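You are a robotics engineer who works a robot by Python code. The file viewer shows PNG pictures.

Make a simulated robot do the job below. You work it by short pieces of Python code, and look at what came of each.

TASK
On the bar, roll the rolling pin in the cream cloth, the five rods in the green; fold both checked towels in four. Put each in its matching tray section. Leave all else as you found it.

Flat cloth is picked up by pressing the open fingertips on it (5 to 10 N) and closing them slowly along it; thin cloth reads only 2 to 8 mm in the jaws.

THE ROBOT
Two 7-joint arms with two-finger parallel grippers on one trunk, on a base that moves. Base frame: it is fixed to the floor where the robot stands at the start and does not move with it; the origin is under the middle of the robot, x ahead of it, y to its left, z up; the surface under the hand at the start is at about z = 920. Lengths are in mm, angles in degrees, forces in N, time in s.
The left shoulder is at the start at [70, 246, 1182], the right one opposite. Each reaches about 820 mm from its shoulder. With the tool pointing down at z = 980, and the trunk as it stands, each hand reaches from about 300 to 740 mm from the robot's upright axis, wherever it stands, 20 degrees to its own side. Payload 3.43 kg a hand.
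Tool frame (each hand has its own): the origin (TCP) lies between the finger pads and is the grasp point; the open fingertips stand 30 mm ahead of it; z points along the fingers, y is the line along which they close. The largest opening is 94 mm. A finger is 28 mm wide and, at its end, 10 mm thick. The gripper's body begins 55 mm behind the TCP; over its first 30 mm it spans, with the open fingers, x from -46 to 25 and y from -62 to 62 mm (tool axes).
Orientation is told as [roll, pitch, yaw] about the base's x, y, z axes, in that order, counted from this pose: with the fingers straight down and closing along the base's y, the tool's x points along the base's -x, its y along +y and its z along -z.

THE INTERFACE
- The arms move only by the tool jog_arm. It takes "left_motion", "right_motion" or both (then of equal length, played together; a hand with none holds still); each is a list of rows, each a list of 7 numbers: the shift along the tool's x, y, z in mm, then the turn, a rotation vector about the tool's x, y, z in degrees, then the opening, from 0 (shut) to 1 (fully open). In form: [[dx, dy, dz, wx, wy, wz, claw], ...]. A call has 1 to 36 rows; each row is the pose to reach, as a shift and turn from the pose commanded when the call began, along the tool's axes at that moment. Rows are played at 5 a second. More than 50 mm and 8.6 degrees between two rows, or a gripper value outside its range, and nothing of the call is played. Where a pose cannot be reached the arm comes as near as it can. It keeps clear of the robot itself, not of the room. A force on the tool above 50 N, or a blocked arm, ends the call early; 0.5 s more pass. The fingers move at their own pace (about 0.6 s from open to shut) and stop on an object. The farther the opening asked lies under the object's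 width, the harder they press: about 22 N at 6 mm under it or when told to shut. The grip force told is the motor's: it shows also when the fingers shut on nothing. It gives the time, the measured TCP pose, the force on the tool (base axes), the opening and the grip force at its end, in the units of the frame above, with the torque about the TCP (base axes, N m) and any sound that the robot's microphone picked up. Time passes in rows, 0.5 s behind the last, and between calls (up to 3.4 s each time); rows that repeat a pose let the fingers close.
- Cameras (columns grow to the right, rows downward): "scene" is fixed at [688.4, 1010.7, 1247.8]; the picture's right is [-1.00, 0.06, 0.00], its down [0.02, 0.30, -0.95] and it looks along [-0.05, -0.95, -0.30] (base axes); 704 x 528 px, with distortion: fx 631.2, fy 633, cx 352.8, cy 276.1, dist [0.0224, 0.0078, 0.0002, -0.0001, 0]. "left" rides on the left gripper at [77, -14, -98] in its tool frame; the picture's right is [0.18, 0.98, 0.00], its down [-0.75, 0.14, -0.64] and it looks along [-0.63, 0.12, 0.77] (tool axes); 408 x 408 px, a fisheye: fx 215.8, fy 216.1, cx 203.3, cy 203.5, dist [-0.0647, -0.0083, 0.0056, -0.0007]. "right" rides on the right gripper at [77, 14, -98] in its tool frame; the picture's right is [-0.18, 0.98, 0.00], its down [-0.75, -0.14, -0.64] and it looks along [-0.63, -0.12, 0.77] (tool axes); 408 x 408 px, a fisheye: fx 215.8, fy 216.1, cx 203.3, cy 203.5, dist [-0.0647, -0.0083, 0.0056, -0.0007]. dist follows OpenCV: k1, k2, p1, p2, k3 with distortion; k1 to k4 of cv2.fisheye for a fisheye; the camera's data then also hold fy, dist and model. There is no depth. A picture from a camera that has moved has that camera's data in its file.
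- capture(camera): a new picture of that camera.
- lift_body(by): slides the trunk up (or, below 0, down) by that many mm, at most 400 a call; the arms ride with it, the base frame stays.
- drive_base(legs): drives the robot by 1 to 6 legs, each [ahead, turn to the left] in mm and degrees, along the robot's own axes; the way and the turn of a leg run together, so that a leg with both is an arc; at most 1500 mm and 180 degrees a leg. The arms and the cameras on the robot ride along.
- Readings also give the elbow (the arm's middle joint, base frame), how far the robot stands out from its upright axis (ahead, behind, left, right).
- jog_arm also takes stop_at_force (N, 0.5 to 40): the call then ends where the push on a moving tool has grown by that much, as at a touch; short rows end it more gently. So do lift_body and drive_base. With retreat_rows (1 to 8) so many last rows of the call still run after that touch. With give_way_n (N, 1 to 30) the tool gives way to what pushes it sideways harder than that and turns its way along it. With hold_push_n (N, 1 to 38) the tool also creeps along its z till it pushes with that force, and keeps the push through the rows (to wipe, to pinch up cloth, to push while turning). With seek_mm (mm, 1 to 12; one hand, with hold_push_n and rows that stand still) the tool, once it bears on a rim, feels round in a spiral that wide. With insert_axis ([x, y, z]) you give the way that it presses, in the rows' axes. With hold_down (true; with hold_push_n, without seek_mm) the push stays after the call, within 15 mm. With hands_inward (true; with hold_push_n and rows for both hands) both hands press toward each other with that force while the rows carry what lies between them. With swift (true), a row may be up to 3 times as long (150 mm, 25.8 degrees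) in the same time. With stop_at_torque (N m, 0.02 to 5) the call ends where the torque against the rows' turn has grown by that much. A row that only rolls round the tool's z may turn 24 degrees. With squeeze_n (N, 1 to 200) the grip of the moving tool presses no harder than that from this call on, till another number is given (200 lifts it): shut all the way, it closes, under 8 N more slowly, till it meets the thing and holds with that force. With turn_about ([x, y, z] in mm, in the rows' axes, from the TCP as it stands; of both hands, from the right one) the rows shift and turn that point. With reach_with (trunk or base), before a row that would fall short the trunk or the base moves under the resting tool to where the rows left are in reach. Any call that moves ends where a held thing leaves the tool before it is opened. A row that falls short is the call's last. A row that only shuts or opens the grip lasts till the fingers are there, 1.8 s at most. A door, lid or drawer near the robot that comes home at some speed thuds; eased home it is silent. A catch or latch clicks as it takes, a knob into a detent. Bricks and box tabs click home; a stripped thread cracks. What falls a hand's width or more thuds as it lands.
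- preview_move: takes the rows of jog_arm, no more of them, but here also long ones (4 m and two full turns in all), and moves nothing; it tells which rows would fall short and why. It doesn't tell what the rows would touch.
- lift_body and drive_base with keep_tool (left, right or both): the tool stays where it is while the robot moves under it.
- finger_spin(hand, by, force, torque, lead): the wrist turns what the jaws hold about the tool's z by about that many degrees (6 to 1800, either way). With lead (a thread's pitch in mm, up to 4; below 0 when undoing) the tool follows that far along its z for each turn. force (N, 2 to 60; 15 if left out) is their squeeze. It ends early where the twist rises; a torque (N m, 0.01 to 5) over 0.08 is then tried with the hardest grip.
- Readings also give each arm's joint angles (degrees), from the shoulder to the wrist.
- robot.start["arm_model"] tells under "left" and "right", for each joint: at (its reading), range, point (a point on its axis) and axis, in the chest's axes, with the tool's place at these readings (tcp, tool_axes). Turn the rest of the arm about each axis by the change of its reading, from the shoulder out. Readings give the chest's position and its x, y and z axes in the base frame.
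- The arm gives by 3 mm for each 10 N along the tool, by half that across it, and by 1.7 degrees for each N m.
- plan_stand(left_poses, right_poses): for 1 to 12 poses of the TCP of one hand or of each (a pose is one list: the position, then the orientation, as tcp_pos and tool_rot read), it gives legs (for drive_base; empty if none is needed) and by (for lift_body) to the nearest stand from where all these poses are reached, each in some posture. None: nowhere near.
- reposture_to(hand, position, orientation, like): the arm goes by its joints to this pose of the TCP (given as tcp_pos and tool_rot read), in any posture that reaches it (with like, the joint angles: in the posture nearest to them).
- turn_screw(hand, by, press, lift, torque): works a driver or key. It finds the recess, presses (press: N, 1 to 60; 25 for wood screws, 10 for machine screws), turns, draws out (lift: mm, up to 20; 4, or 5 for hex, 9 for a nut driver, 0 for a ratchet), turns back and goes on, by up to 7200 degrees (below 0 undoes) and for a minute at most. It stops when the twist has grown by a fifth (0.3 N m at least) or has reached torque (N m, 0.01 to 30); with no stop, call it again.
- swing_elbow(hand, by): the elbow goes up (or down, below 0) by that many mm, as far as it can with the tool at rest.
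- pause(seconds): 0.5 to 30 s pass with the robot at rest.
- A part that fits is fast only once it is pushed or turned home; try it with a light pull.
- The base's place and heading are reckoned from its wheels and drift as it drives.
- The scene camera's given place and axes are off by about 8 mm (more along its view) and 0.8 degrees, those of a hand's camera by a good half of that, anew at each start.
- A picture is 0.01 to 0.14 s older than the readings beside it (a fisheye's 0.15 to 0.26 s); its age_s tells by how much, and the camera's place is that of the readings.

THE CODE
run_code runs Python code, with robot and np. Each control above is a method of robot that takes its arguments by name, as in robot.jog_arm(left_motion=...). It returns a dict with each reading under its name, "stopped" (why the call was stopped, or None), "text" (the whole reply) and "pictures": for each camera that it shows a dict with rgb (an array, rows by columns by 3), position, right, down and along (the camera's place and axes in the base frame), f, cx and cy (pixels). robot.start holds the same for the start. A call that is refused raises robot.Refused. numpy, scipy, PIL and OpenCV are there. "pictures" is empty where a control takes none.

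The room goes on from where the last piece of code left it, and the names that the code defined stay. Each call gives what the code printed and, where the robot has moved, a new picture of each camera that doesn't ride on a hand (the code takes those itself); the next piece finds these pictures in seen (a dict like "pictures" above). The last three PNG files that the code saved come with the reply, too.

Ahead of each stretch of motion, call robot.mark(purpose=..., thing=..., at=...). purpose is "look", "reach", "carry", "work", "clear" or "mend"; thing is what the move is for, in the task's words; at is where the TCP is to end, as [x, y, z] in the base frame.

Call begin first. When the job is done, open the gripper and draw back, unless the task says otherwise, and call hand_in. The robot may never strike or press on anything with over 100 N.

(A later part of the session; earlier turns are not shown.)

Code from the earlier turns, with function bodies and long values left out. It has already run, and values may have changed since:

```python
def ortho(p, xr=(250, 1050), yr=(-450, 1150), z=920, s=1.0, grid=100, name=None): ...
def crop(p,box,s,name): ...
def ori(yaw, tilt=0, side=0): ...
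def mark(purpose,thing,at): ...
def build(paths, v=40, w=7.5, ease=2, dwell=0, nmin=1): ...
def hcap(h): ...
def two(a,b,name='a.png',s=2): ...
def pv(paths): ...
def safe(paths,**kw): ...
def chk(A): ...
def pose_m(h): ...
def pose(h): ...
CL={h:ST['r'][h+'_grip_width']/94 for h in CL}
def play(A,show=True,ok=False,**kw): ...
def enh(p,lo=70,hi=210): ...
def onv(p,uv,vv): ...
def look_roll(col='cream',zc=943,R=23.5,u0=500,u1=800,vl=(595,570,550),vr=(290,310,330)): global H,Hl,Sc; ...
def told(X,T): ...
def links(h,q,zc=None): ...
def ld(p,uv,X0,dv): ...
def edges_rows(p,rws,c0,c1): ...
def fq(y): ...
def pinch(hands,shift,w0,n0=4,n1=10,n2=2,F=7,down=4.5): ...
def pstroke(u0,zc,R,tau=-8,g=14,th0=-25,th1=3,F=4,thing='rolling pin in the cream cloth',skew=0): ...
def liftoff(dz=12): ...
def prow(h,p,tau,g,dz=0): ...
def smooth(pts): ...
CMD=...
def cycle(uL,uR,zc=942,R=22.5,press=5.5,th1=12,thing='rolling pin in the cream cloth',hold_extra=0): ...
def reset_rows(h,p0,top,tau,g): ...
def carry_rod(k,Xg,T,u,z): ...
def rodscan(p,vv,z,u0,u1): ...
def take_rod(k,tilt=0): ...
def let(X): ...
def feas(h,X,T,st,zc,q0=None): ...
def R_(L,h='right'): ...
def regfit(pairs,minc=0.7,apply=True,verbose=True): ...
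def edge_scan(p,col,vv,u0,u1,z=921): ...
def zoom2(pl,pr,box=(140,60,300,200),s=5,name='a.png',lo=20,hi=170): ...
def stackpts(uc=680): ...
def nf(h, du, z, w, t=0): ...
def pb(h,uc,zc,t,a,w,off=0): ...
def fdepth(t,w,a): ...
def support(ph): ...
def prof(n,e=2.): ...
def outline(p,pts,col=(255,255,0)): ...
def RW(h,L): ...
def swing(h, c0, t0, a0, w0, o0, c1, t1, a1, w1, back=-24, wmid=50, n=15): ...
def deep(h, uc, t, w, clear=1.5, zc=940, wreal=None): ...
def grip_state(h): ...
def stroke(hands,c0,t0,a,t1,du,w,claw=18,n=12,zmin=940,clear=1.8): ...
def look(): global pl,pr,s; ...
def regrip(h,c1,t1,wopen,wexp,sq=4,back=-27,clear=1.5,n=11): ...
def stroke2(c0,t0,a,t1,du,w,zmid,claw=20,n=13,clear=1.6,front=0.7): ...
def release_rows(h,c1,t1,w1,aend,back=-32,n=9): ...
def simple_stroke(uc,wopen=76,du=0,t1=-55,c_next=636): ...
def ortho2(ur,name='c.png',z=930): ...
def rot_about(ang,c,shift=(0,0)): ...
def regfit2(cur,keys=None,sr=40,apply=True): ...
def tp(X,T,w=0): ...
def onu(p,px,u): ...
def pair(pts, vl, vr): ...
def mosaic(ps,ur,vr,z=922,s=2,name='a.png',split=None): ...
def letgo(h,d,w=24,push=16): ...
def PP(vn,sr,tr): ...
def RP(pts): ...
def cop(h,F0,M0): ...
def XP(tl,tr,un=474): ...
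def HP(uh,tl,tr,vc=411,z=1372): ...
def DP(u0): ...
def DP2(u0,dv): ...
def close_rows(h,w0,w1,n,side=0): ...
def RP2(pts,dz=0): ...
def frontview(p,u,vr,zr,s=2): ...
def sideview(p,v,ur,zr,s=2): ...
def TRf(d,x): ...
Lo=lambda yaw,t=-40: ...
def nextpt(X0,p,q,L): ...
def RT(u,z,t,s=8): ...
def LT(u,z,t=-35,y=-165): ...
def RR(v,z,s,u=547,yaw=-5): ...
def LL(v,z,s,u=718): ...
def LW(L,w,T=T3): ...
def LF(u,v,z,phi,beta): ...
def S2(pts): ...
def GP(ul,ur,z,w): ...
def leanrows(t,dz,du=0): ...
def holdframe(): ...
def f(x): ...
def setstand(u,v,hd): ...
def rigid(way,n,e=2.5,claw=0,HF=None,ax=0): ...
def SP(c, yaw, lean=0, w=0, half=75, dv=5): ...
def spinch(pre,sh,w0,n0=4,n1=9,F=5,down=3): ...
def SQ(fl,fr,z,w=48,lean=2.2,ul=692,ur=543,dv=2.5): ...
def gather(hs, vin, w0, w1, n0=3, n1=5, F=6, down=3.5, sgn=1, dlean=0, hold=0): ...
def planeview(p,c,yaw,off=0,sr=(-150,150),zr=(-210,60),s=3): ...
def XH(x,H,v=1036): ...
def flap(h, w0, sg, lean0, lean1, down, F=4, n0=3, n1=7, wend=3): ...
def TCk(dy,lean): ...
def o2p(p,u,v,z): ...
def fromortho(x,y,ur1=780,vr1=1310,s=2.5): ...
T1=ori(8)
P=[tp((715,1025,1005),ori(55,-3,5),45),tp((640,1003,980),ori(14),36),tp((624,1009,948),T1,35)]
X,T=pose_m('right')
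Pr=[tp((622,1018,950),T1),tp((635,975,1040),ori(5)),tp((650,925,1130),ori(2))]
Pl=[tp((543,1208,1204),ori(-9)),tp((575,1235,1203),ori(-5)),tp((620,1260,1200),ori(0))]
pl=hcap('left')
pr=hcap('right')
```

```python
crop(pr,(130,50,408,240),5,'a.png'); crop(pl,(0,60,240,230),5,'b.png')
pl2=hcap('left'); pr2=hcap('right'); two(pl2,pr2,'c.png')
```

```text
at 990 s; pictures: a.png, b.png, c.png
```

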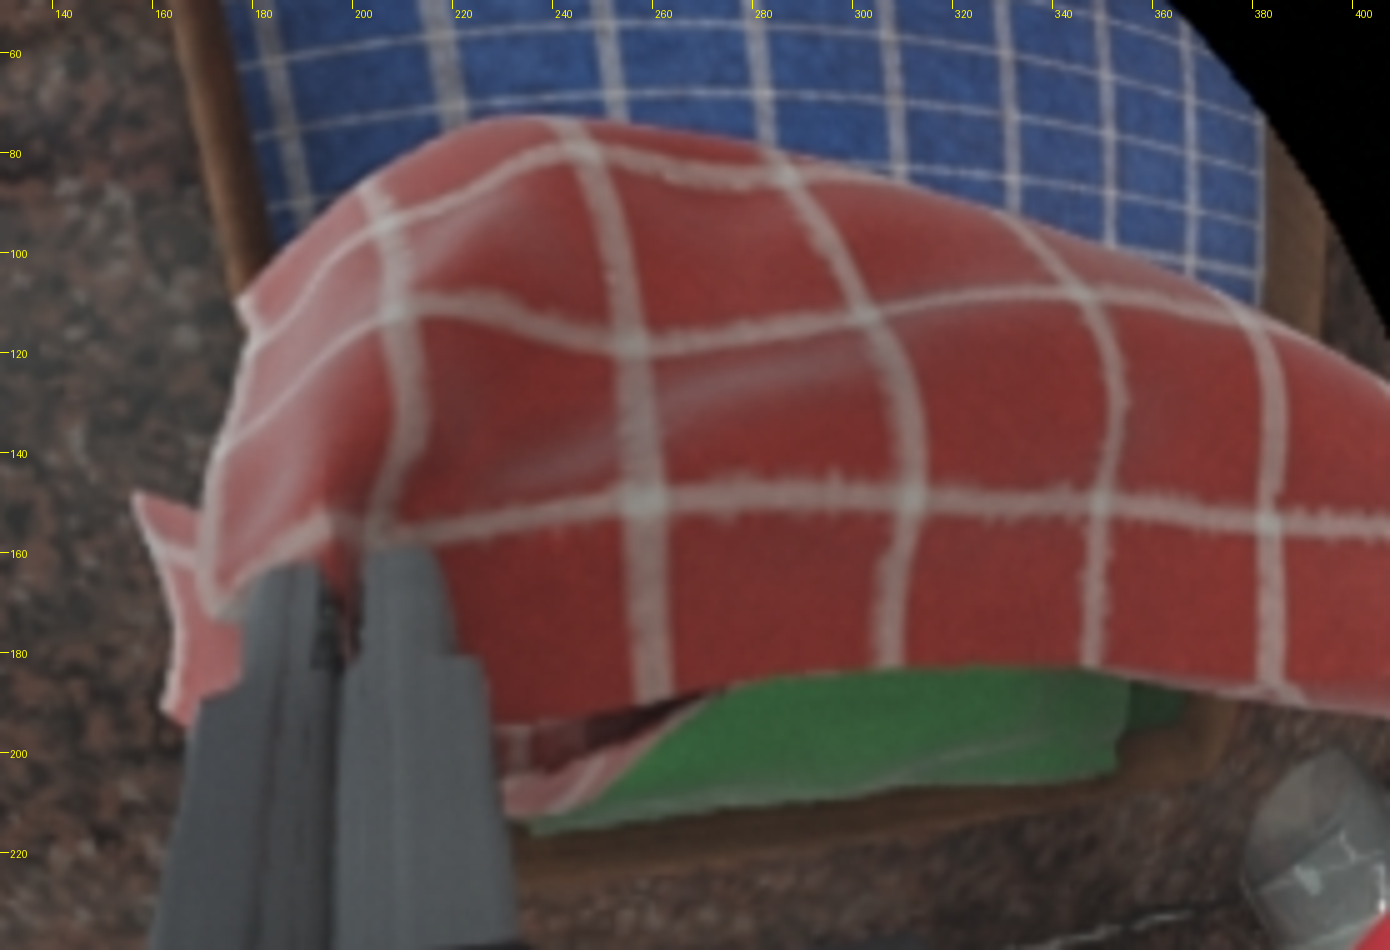

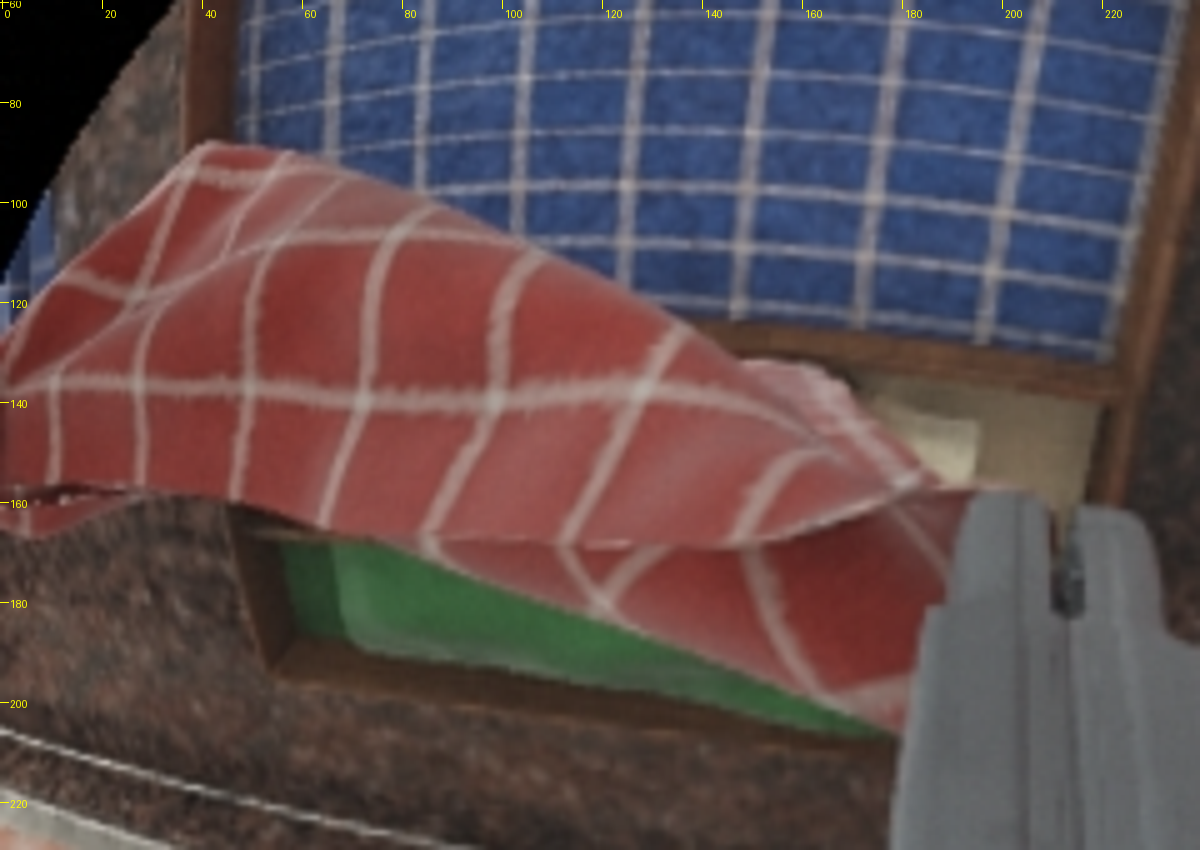

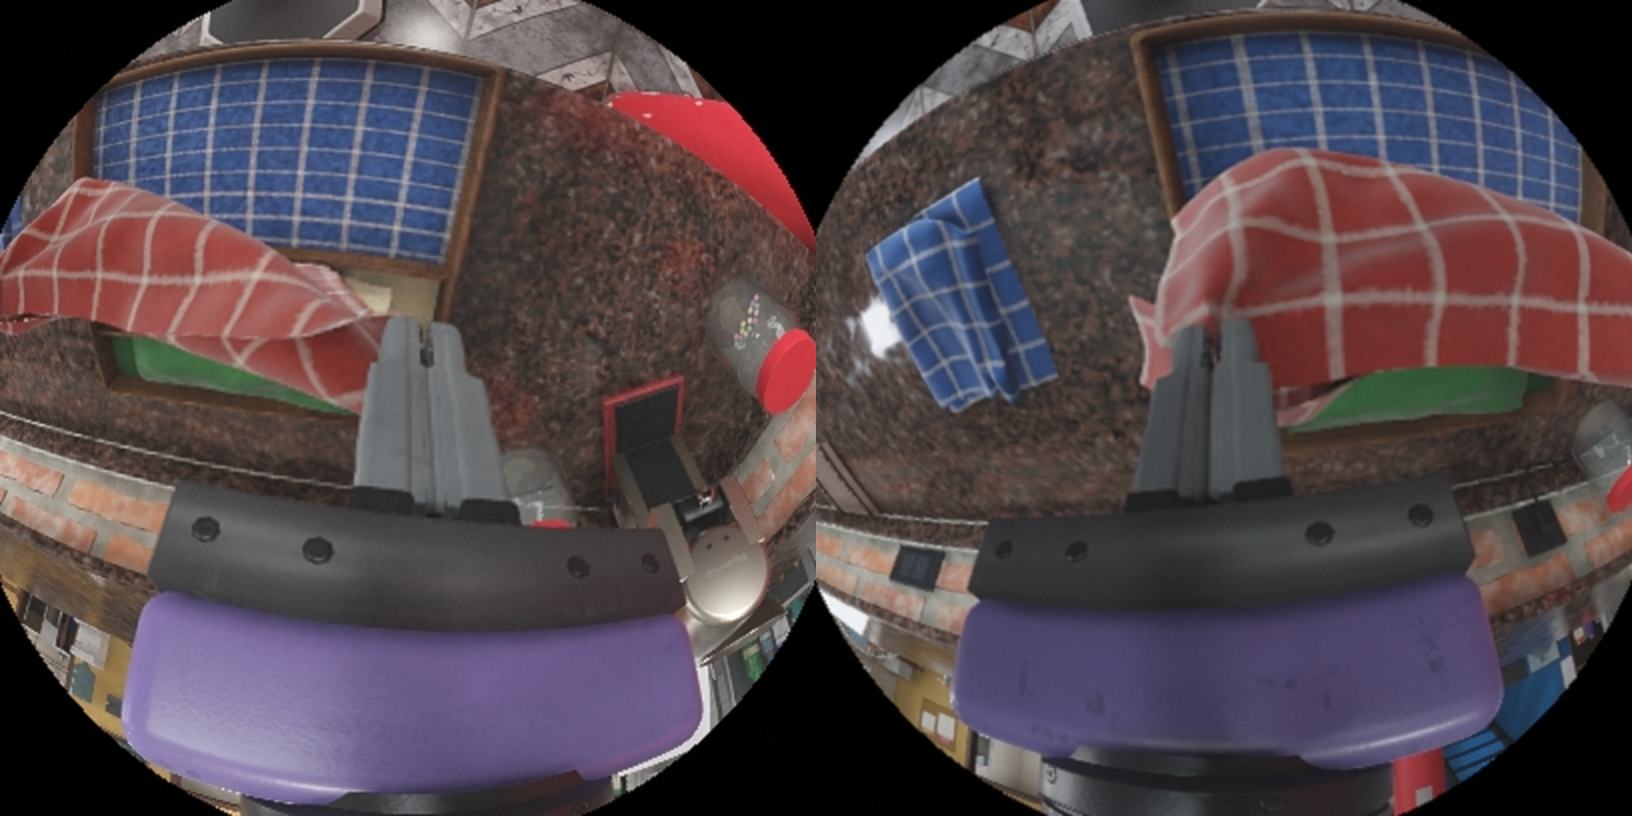

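```python
Pr=[tp((690,900,1230),ori(0)),tp((710,888,1290),ori(0))]
Pl=[tp((680,1264,1255),ori(0,8)),tp((705,1268,1290),ori(0,12))]
print(pv({'right':Pr,'left':Pl}))
mark('work','red checked towel',Pr[-1][0])
r=safe({'right':Pr,'left':Pl},v=24,ease=2)
pl=hcap('left'); pr=hcap('right'); two(pl,pr,'a.png')
```

```text
every row is in reach
t 992.0 stopped: None stand [192.6 866.9   8.1] chest z 1240.0
  left [ 711.5 1265.1 1319.9] z [-0.2  -0.01 -0.98] y [ 0.    1.   -0.01] w 2.6 gf 18.0 F [2.6, -9.1, 0.1] q [ 132   22   43   40   20 -153   64]
  right [ 709.5  890.3 1321.4] z [ 0.    0.01 -1.  ] y [0.   1.   0.01] w 4.0 gf 22.2 F [-1.1, 8.2, -0.8] q [ 125   15   84   65  -10 -135  112]
   ['stops so far: 4, the hardest at 62 N']
at 992 s; pictures: scene, a.png
```

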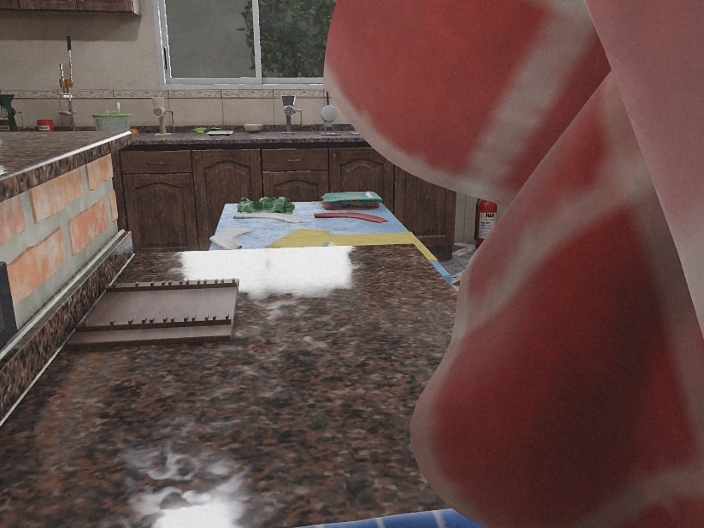

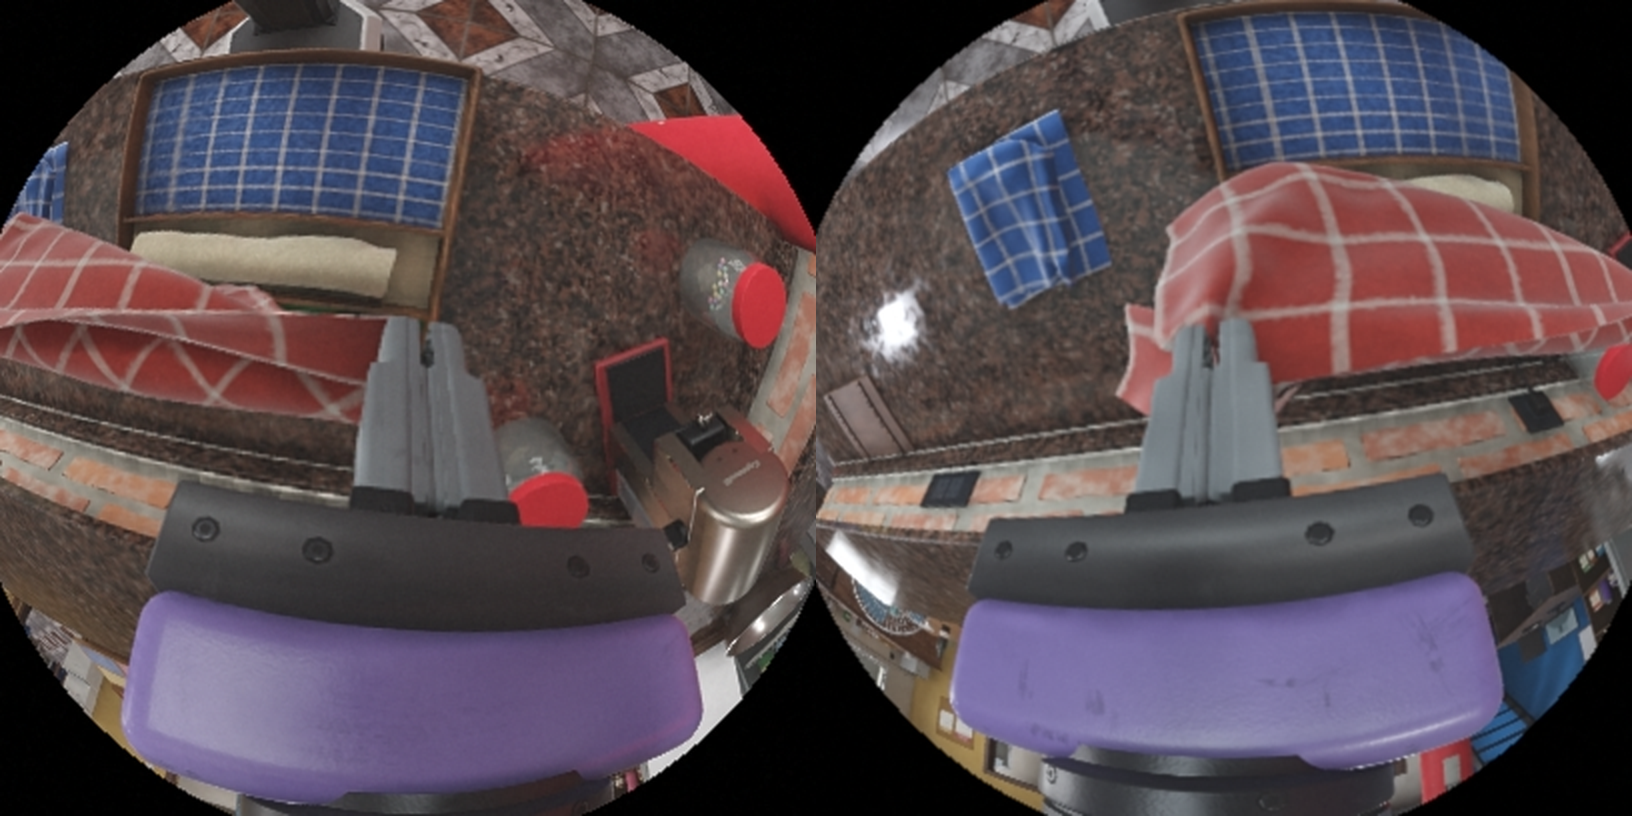

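```python
Pr=[tp((706,908,1282),ori(0))]
mark('mend','red checked towel',Pr[-1][0])
A=build({'right':Pr},v=10,ease=1)
r=play(A,show=True)
X,T=pose('right')
r=play({'right':[(X,T,0)]*10},squeeze_n=2)
pl=hcap('left'); pr=hcap('right'); two(pl,pr,'a.png')
```

```text
t 993.3 stopped: None stand [192.6 866.9   8.1] chest z 1240.0
  left [ 711.2 1268.1 1319.6] z [-0.2  -0.   -0.98] y [ 0.  1. -0.] w 2.4 gf 18.3 F [1.5, -1.6, 0.2] q [ 132   22   42   40   20 -153   64]
  right [ 706.3  908.4 1311.7] z [ 0.   -0.01 -1.  ] y [ 0.    1.   -0.01] w 3.6 gf 21.5 F [-0.3, -0.1, -0.2] q [ 124   12   84   64  -11 -133  112]
   ['stops so far: 4, the hardest at 62 N']
t 995.4 stopped: None stand [192.6 866.9   8.1] chest z 1240.0
  left [ 711.2 1268.  1319.5] z [-0.2  -0.   -0.98] y [ 0.  1. -0.] w 2.4 gf 17.9 F [1.5, -1.7, 0.1] q [ 132   22   43   40   20 -153   64]
  right [ 706.5  908.5 1311.3] z [ 0. -0. -1.] y [ 0.  1. -0.] w 5.6 gf 3.2 F [-0.4, -0.3, 0.0] q [ 124   12   83   64  -11 -133  112]
   ['stops so far: 4, the hardest at 62 N']
at 995 s; pictures: scene, a.png
```

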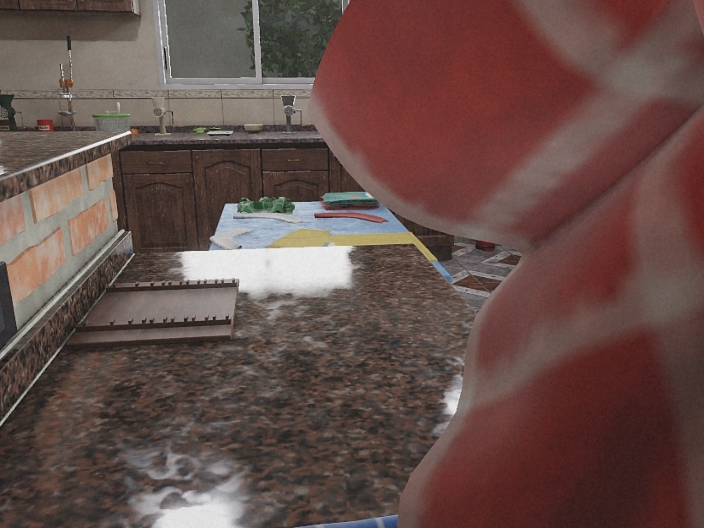

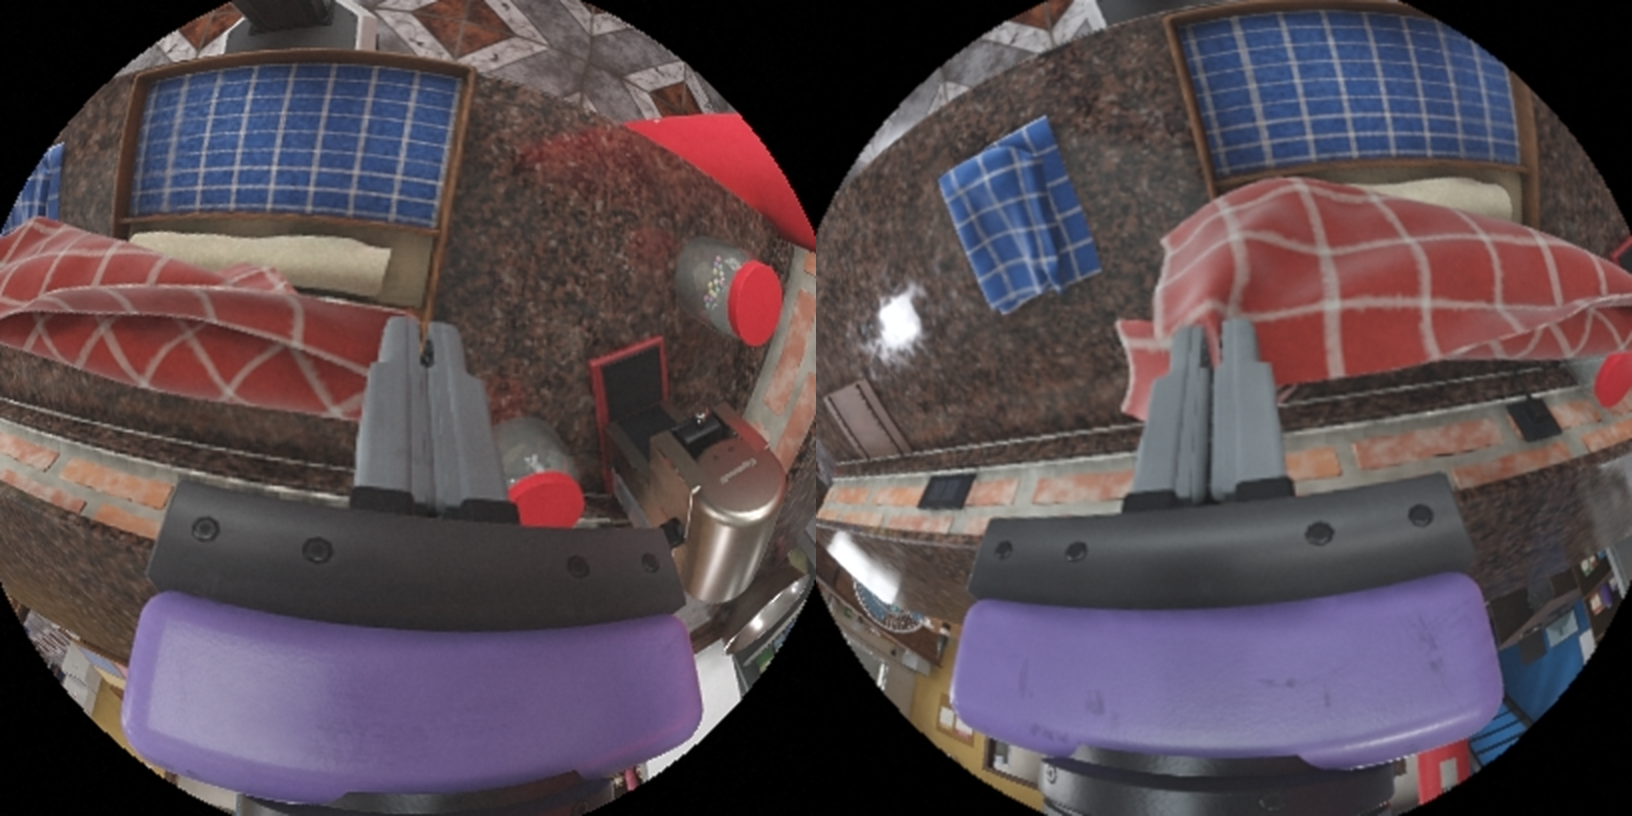

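```python
X,T=pose('right')
mark('mend','red checked towel',X)
rw=[(X+np.array([0,6*(d<0),d]),T,0) for d in (-75,0,-75,0,0,0)]
r=play({'right':rw},swift=True)
pl=hcap('left'); pr=hcap('right'); two(pl,pr,'a.png')
```

```text
t 997.3 stopped: None stand [192.6 866.9   8.1] chest z 1238.4
  left [ 710.9 1268.  1319.6] z [-0.2  -0.   -0.98] y [ 0.  1. -0.] w 2.4 gf 17.7 F [1.8, -1.1, 0.5] q [ 132   22   42   40   20 -154   64]
  right [ 706.1  908.3 1312. ] z [ 0. -0. -1.] y [ 0.  1. -0.] w 5.6 gf 3.2 F [-0.4, 0.2, -0.6] q [ 124   12   84   64  -11 -134  112]
   ['stops so far: 4, the hardest at 62 N']
at 997 s; pictures: scene, a.png
```

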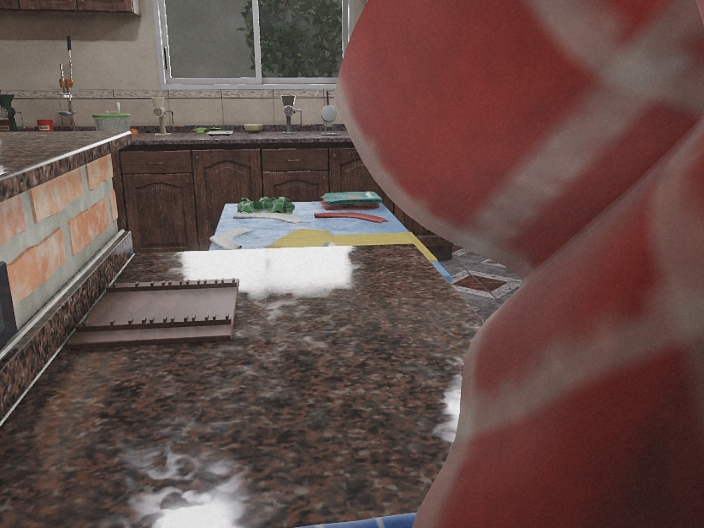

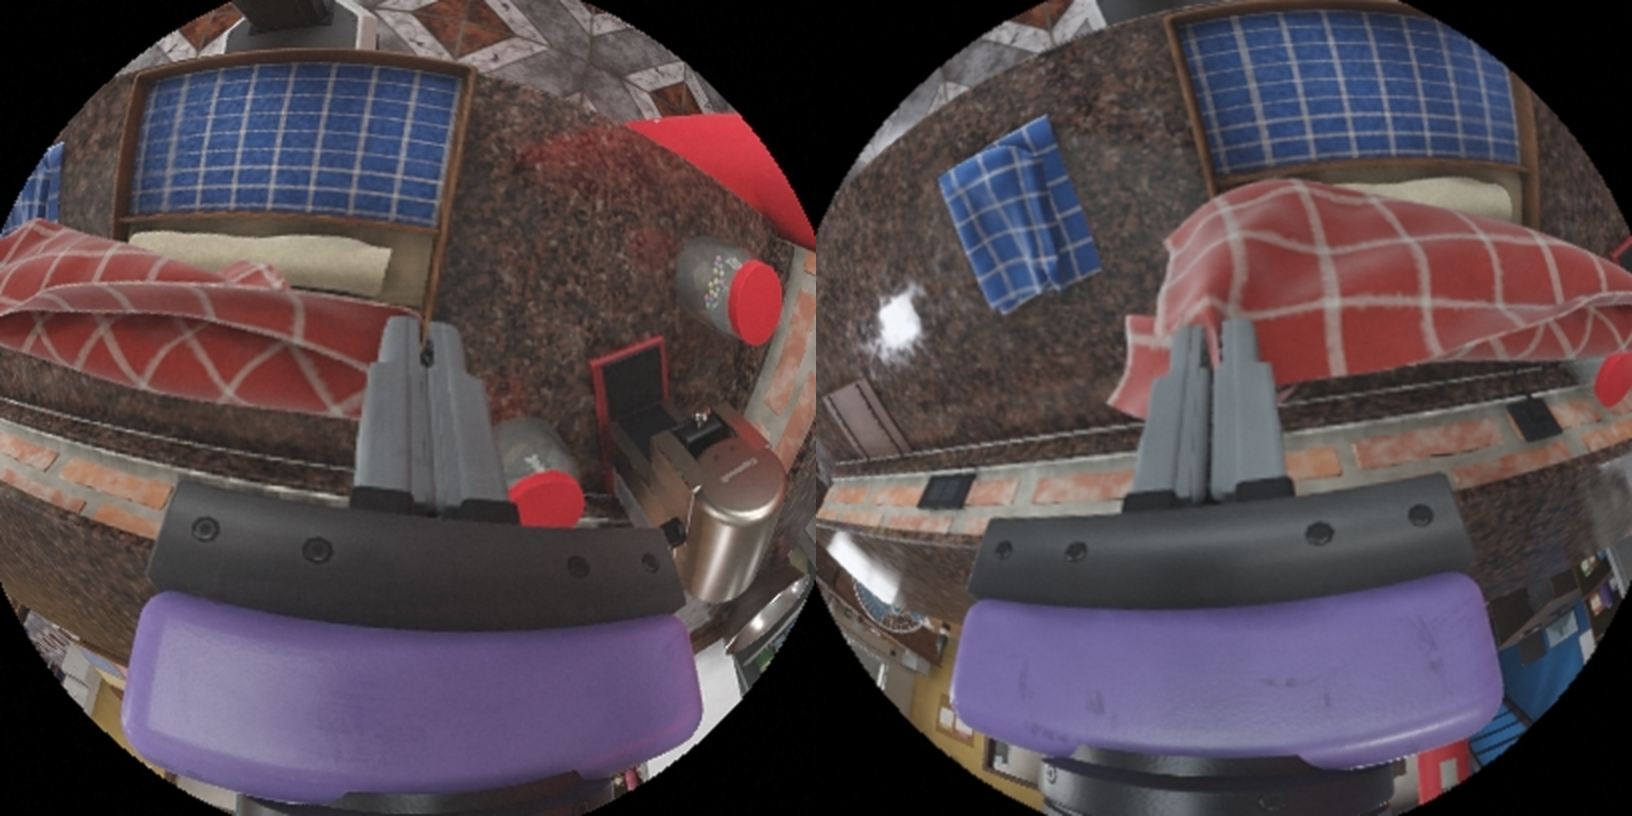

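```python
Pr=[tp((625,950,1200),ori(2)),tp((590,985,1075),ori(4)),tp((622,1002,975),ori(5)),tp((640,1005,933),ori(5))]
Pl=[tp((640,1262,1280),ori(0,10)),tp((590,1248,1240),ori(0,8)),tp((585,1238,1190),ori(0,8)),tp((585,1232,1160),ori(0,8))]
for a,b in zip(Pr,Pl): print(np.linalg.norm(a[0]-b[0]))
mark('mend','red checked towel',Pr[-1][0])
r=safe({'right':Pr,'left':Pl},v=[28,28,24,16],ease=2)
pl=hcap('left'); pr=hcap('right'); two(pl,pr,'a.png')
```

```text
322.61386612936656
310.3468565279931
320.7382285897646
324.82102354890327
t 1001.6 stopped: None stand [192.6 866.9   8.1] chest z 1238.9
  left [ 588.6 1231.8 1189.4] z [-0.13  0.   -0.99] y [0. 1. 0.] w 2.4 gf 18.1 F [1.5, -1.1, 0.7] q [ 150   54   39  105  -19 -113   64]
  right [ 639.3 1005.4  963.8] z [-0.01 -0.   -1.  ] y [-0.08  1.    0.  ] w 5.4 gf 2.7 F [-1.0, 0.3, 3.4] q [ 90   4  76  80 -60 -91 107]
   ['stops so far: 4, the hardest at 62 N']
at 1002 s; pictures: scene, a.png
```

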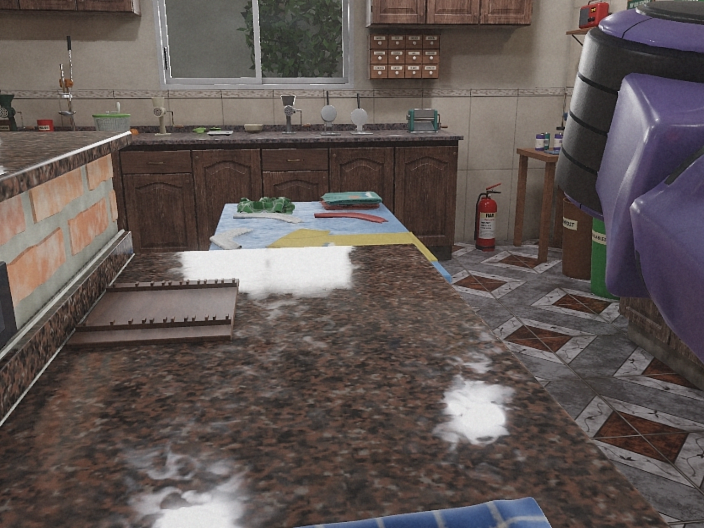

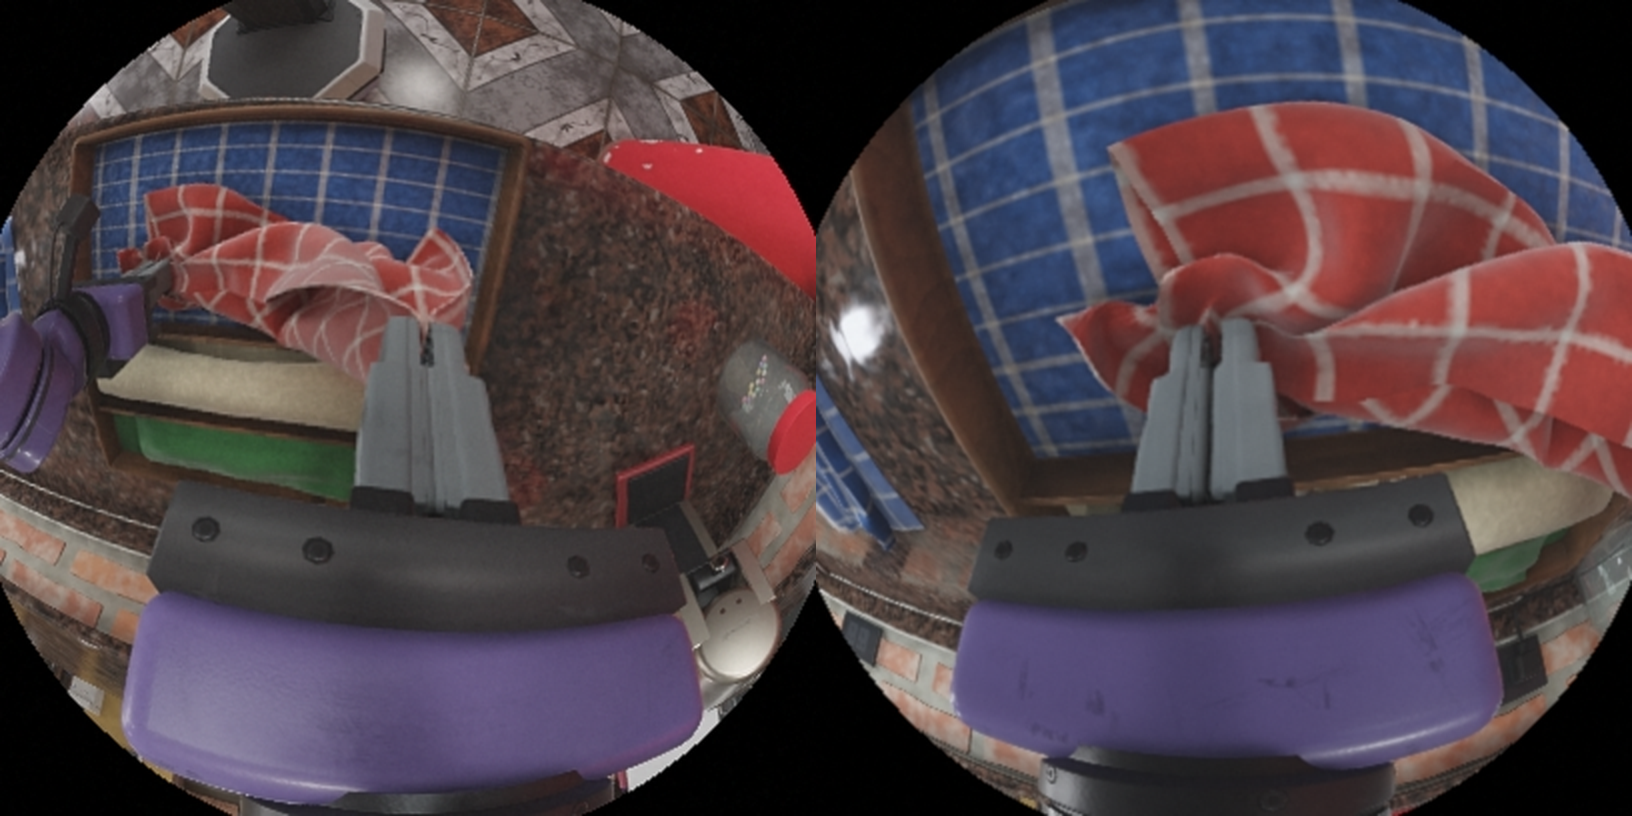

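```python
crop(pl,(30,80,260,250),6,'a.png')
mosaic([pl,pr],(480,800),(880,1310),z=940,s=2.4,name='b.png')
```

```text
at 1002 s; pictures: a.png, b.png
```

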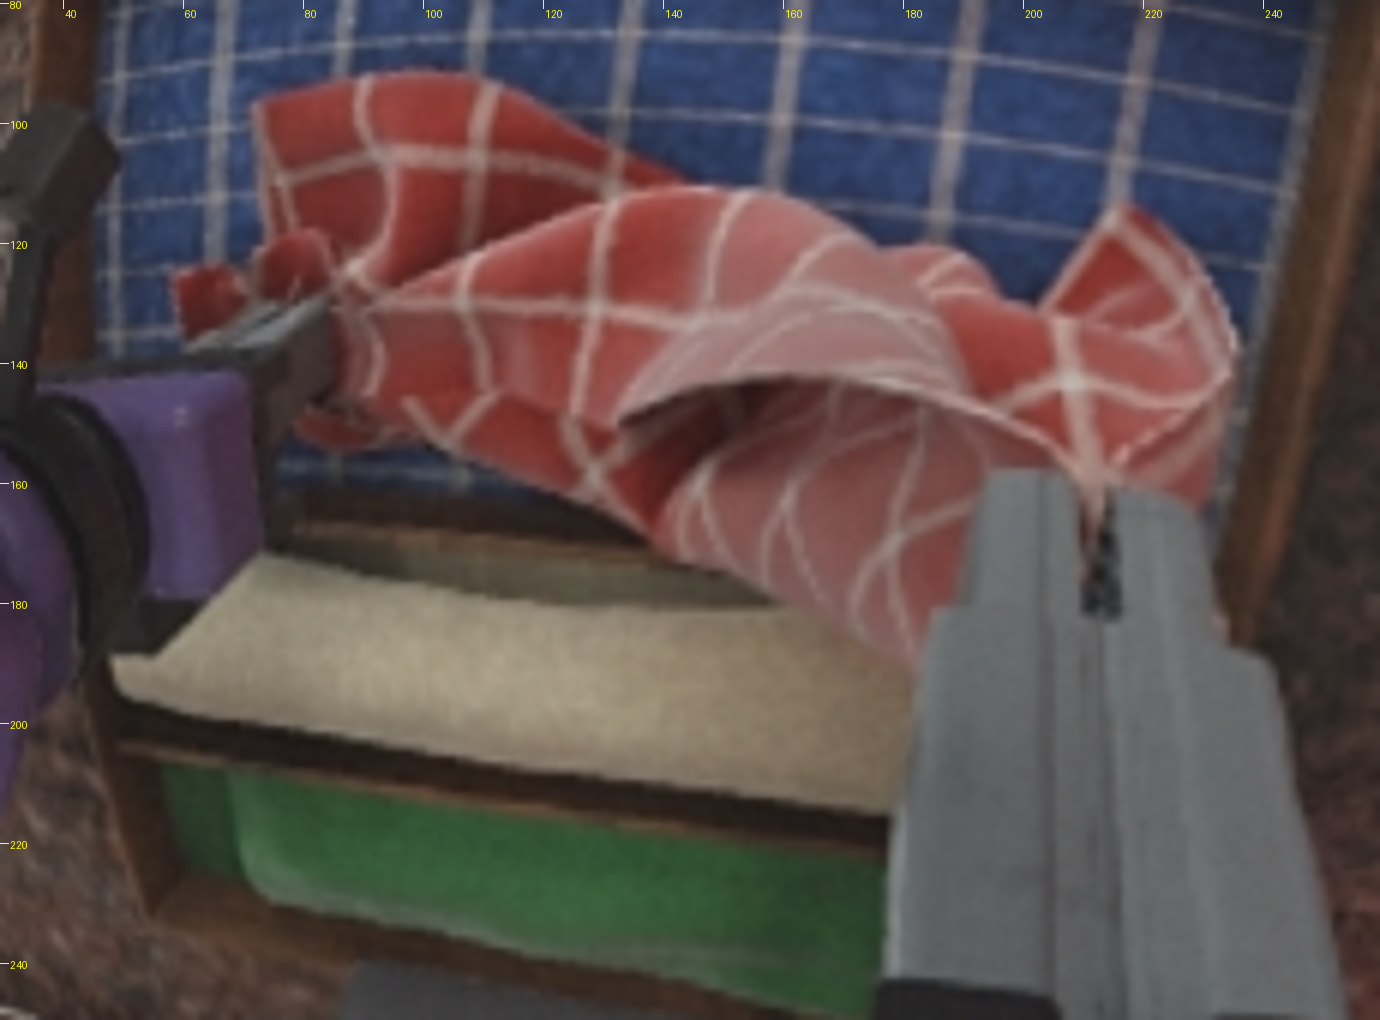

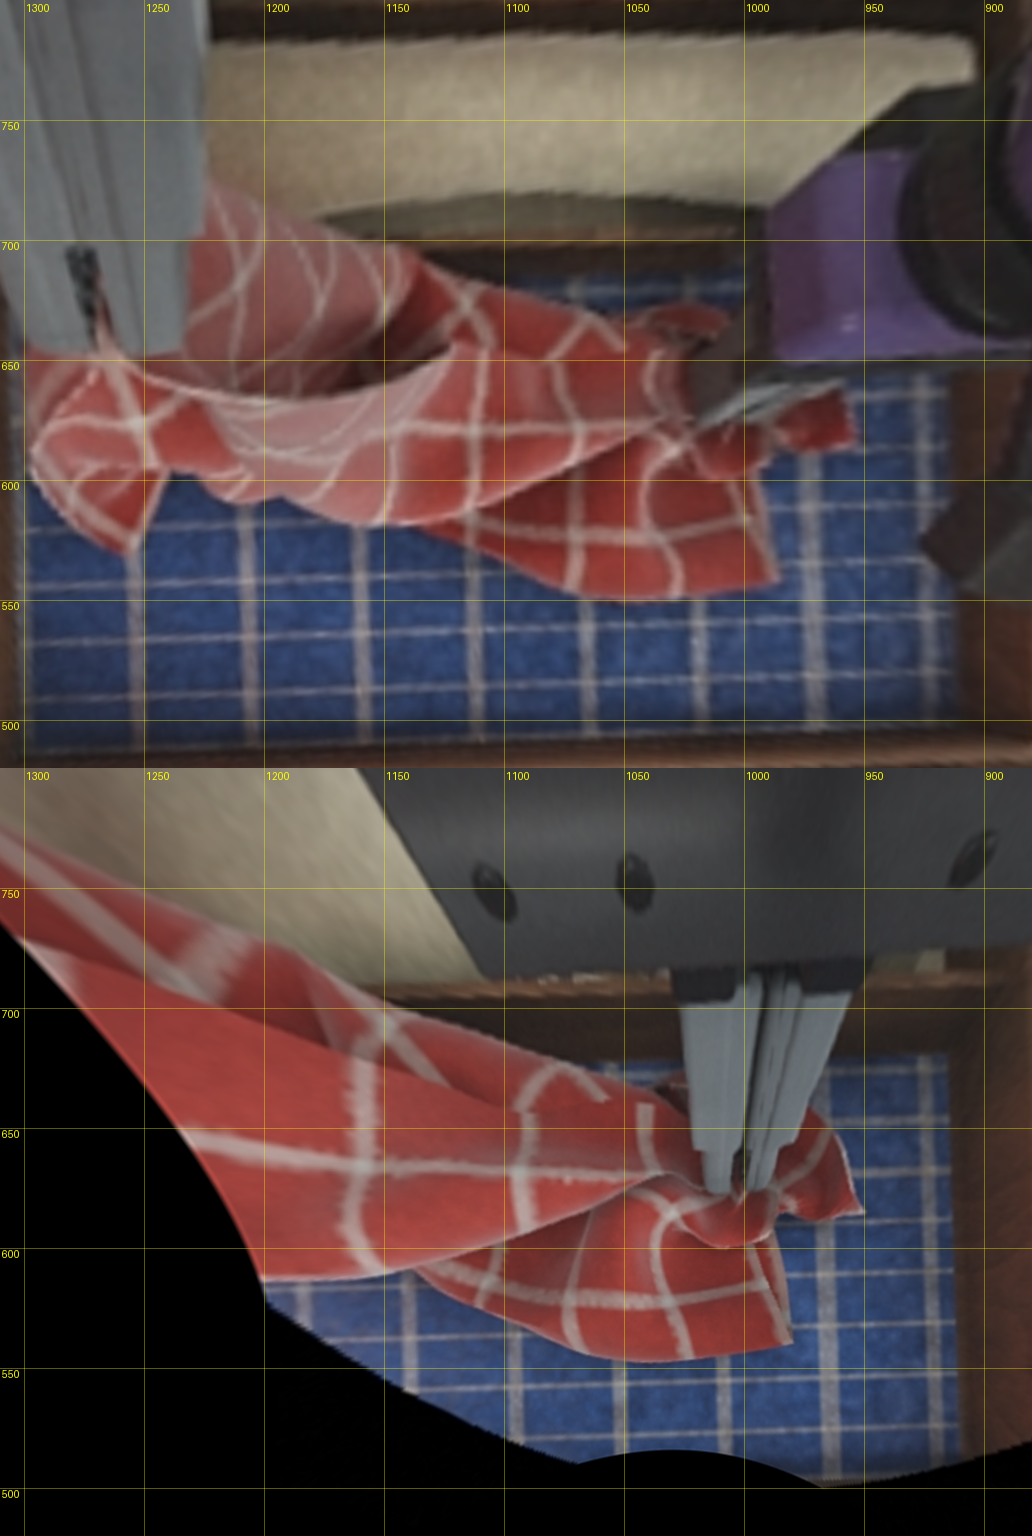

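```python
T1=ori(5)
Pr=[tp((641,992,934),T1,32),tp((636,990,962),T1,38)]
mark('mend','red checked towel',Pr[-1][0])
r=safe({'right':Pr},v=[4,14],ease=1,squeeze_n=200)
pl=hcap('left'); pr=hcap('right'); two(pl,pr,'a.png')
crop(pr,(100,40,408,250),5,'b.png')
```

```text
t 1003.4 stopped: None stand [192.6 866.9   8.1] chest z 1232.1
  left [ 589.3 1232.1 1189.4] z [-0.13  0.   -0.99] y [0. 1. 0.] w 2.4 gf 17.6 F [1.4, -0.9, -0.4] q [ 151   53   39  104  -18 -114   64]
  right [635.8 989.9 992.4] z [-0.  0. -1.] y [-0.08  1.    0.  ] w 38.2 gf 0.1 F [-0.1, 0.0, -0.5] q [ 95   8  77  86 -56 -93 108]
   ['stops so far: 4, the hardest at 62 N']
at 1003 s; pictures: scene, a.png, b.png
```

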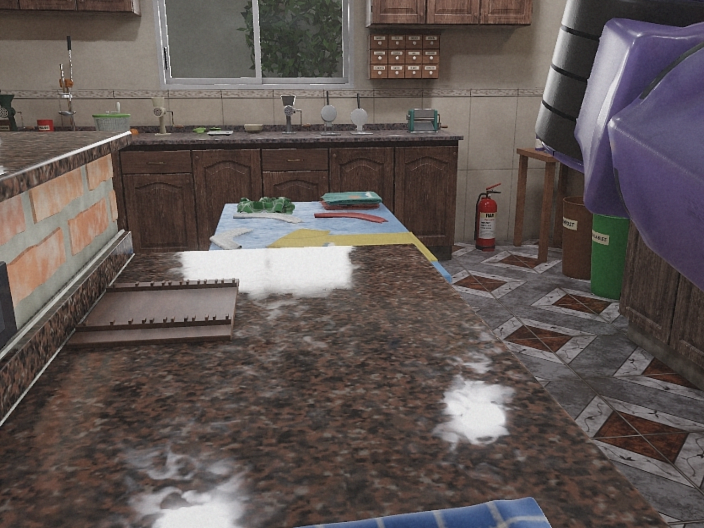

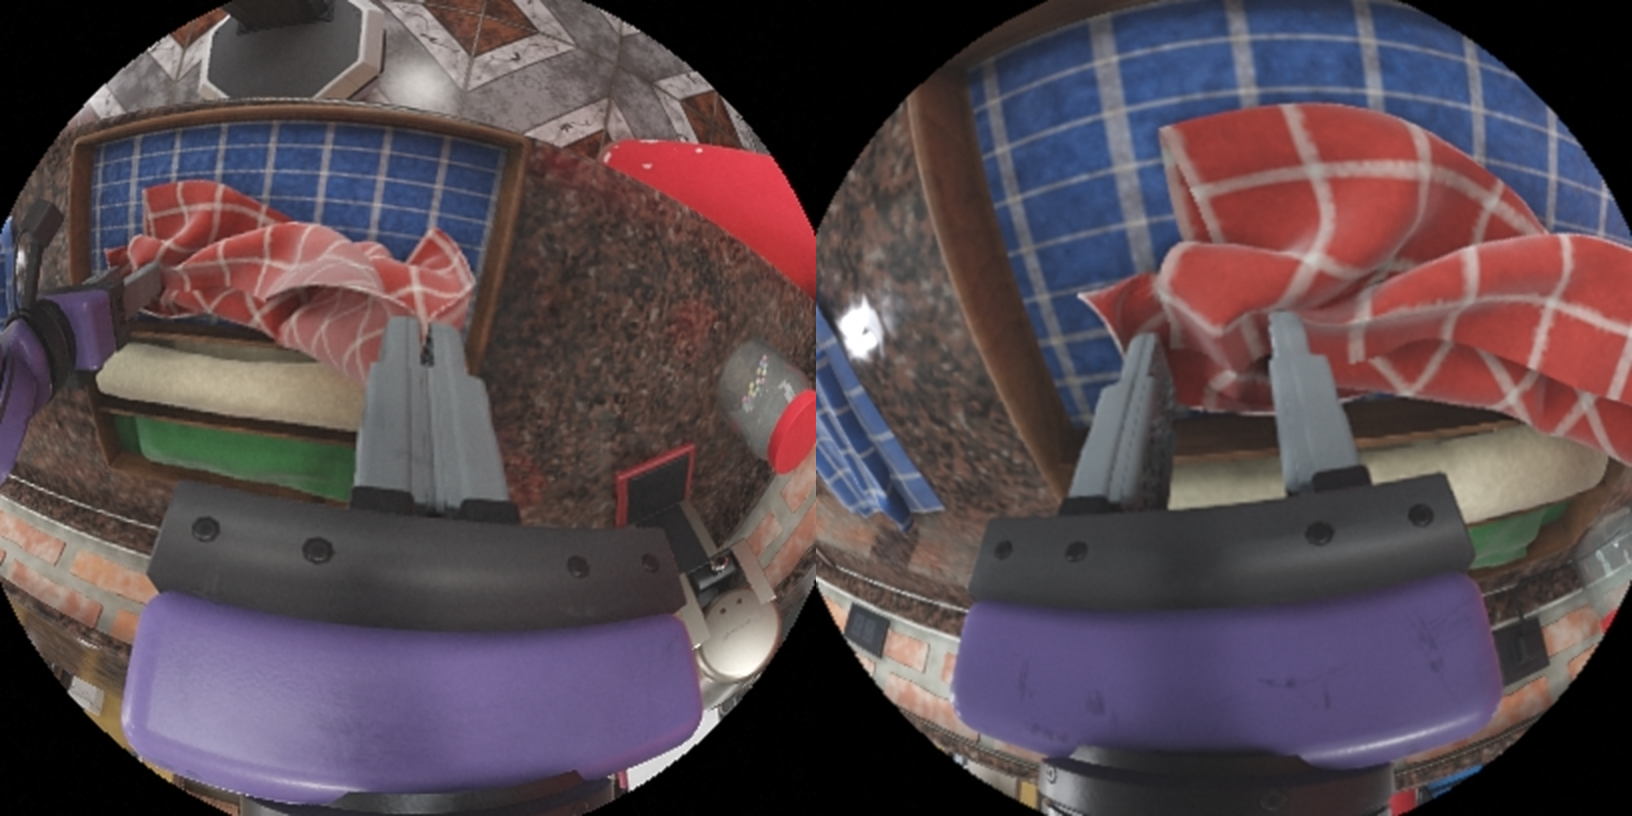

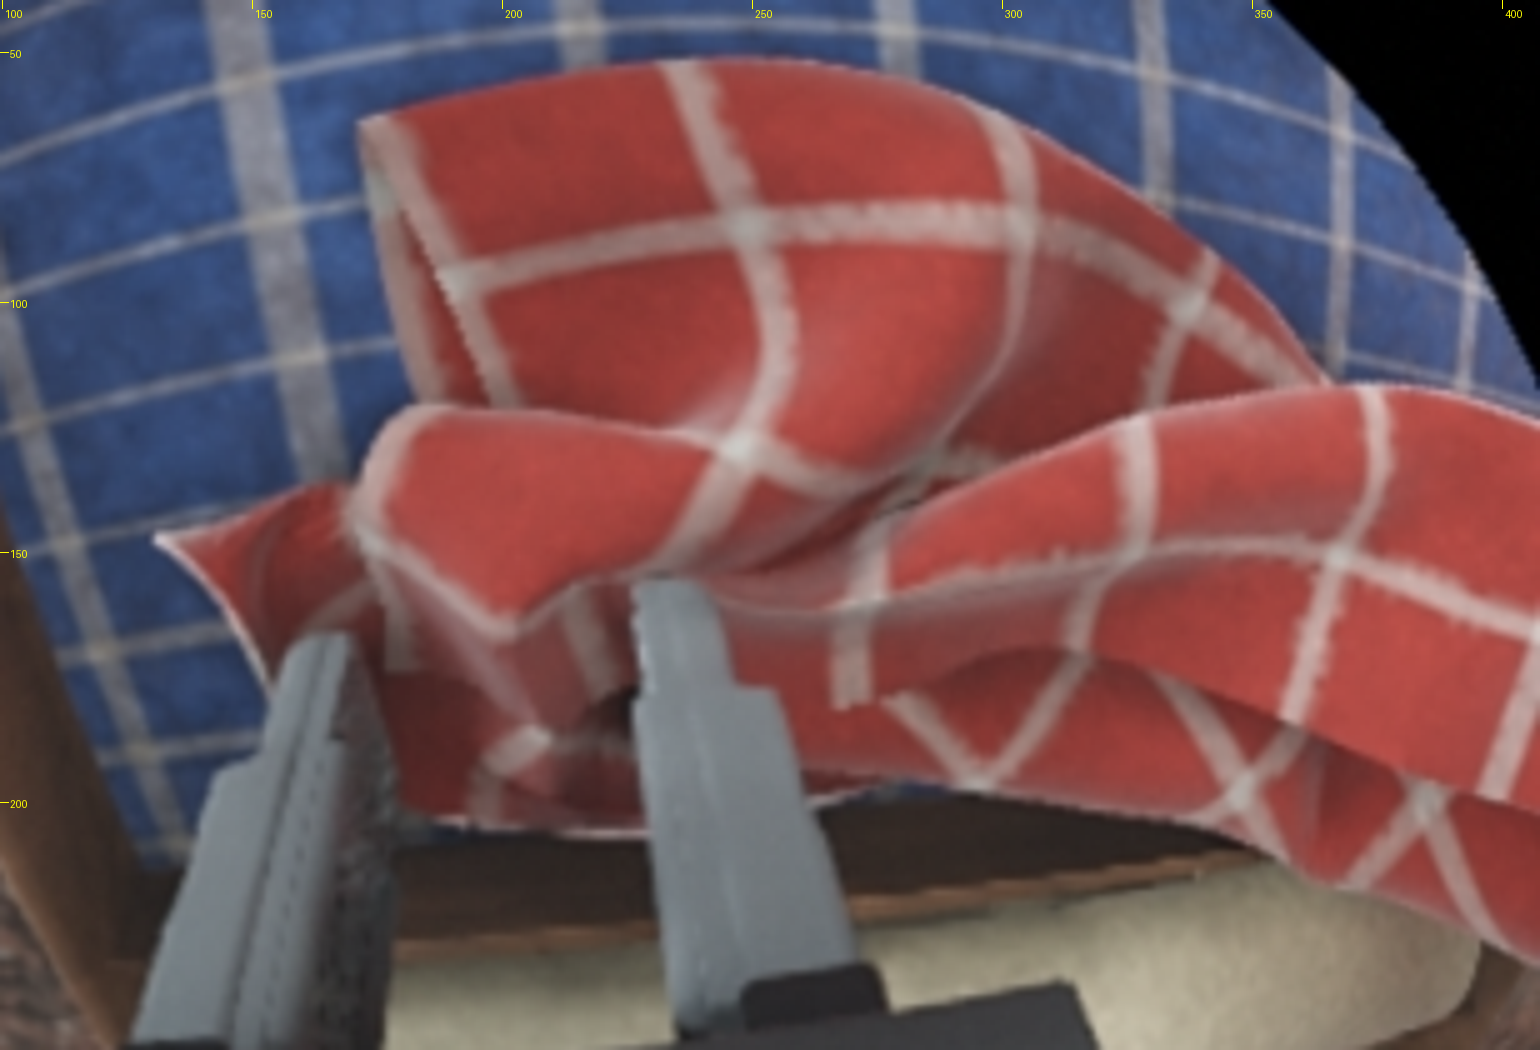

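```python
crop(pl,(45,85,135,170),12,'a.png')
mosaic([pl,pr],(570,700),(930,1090),z=940,s=6,name='b.png')
```

```text
at 1003 s; pictures: a.png, b.png
```

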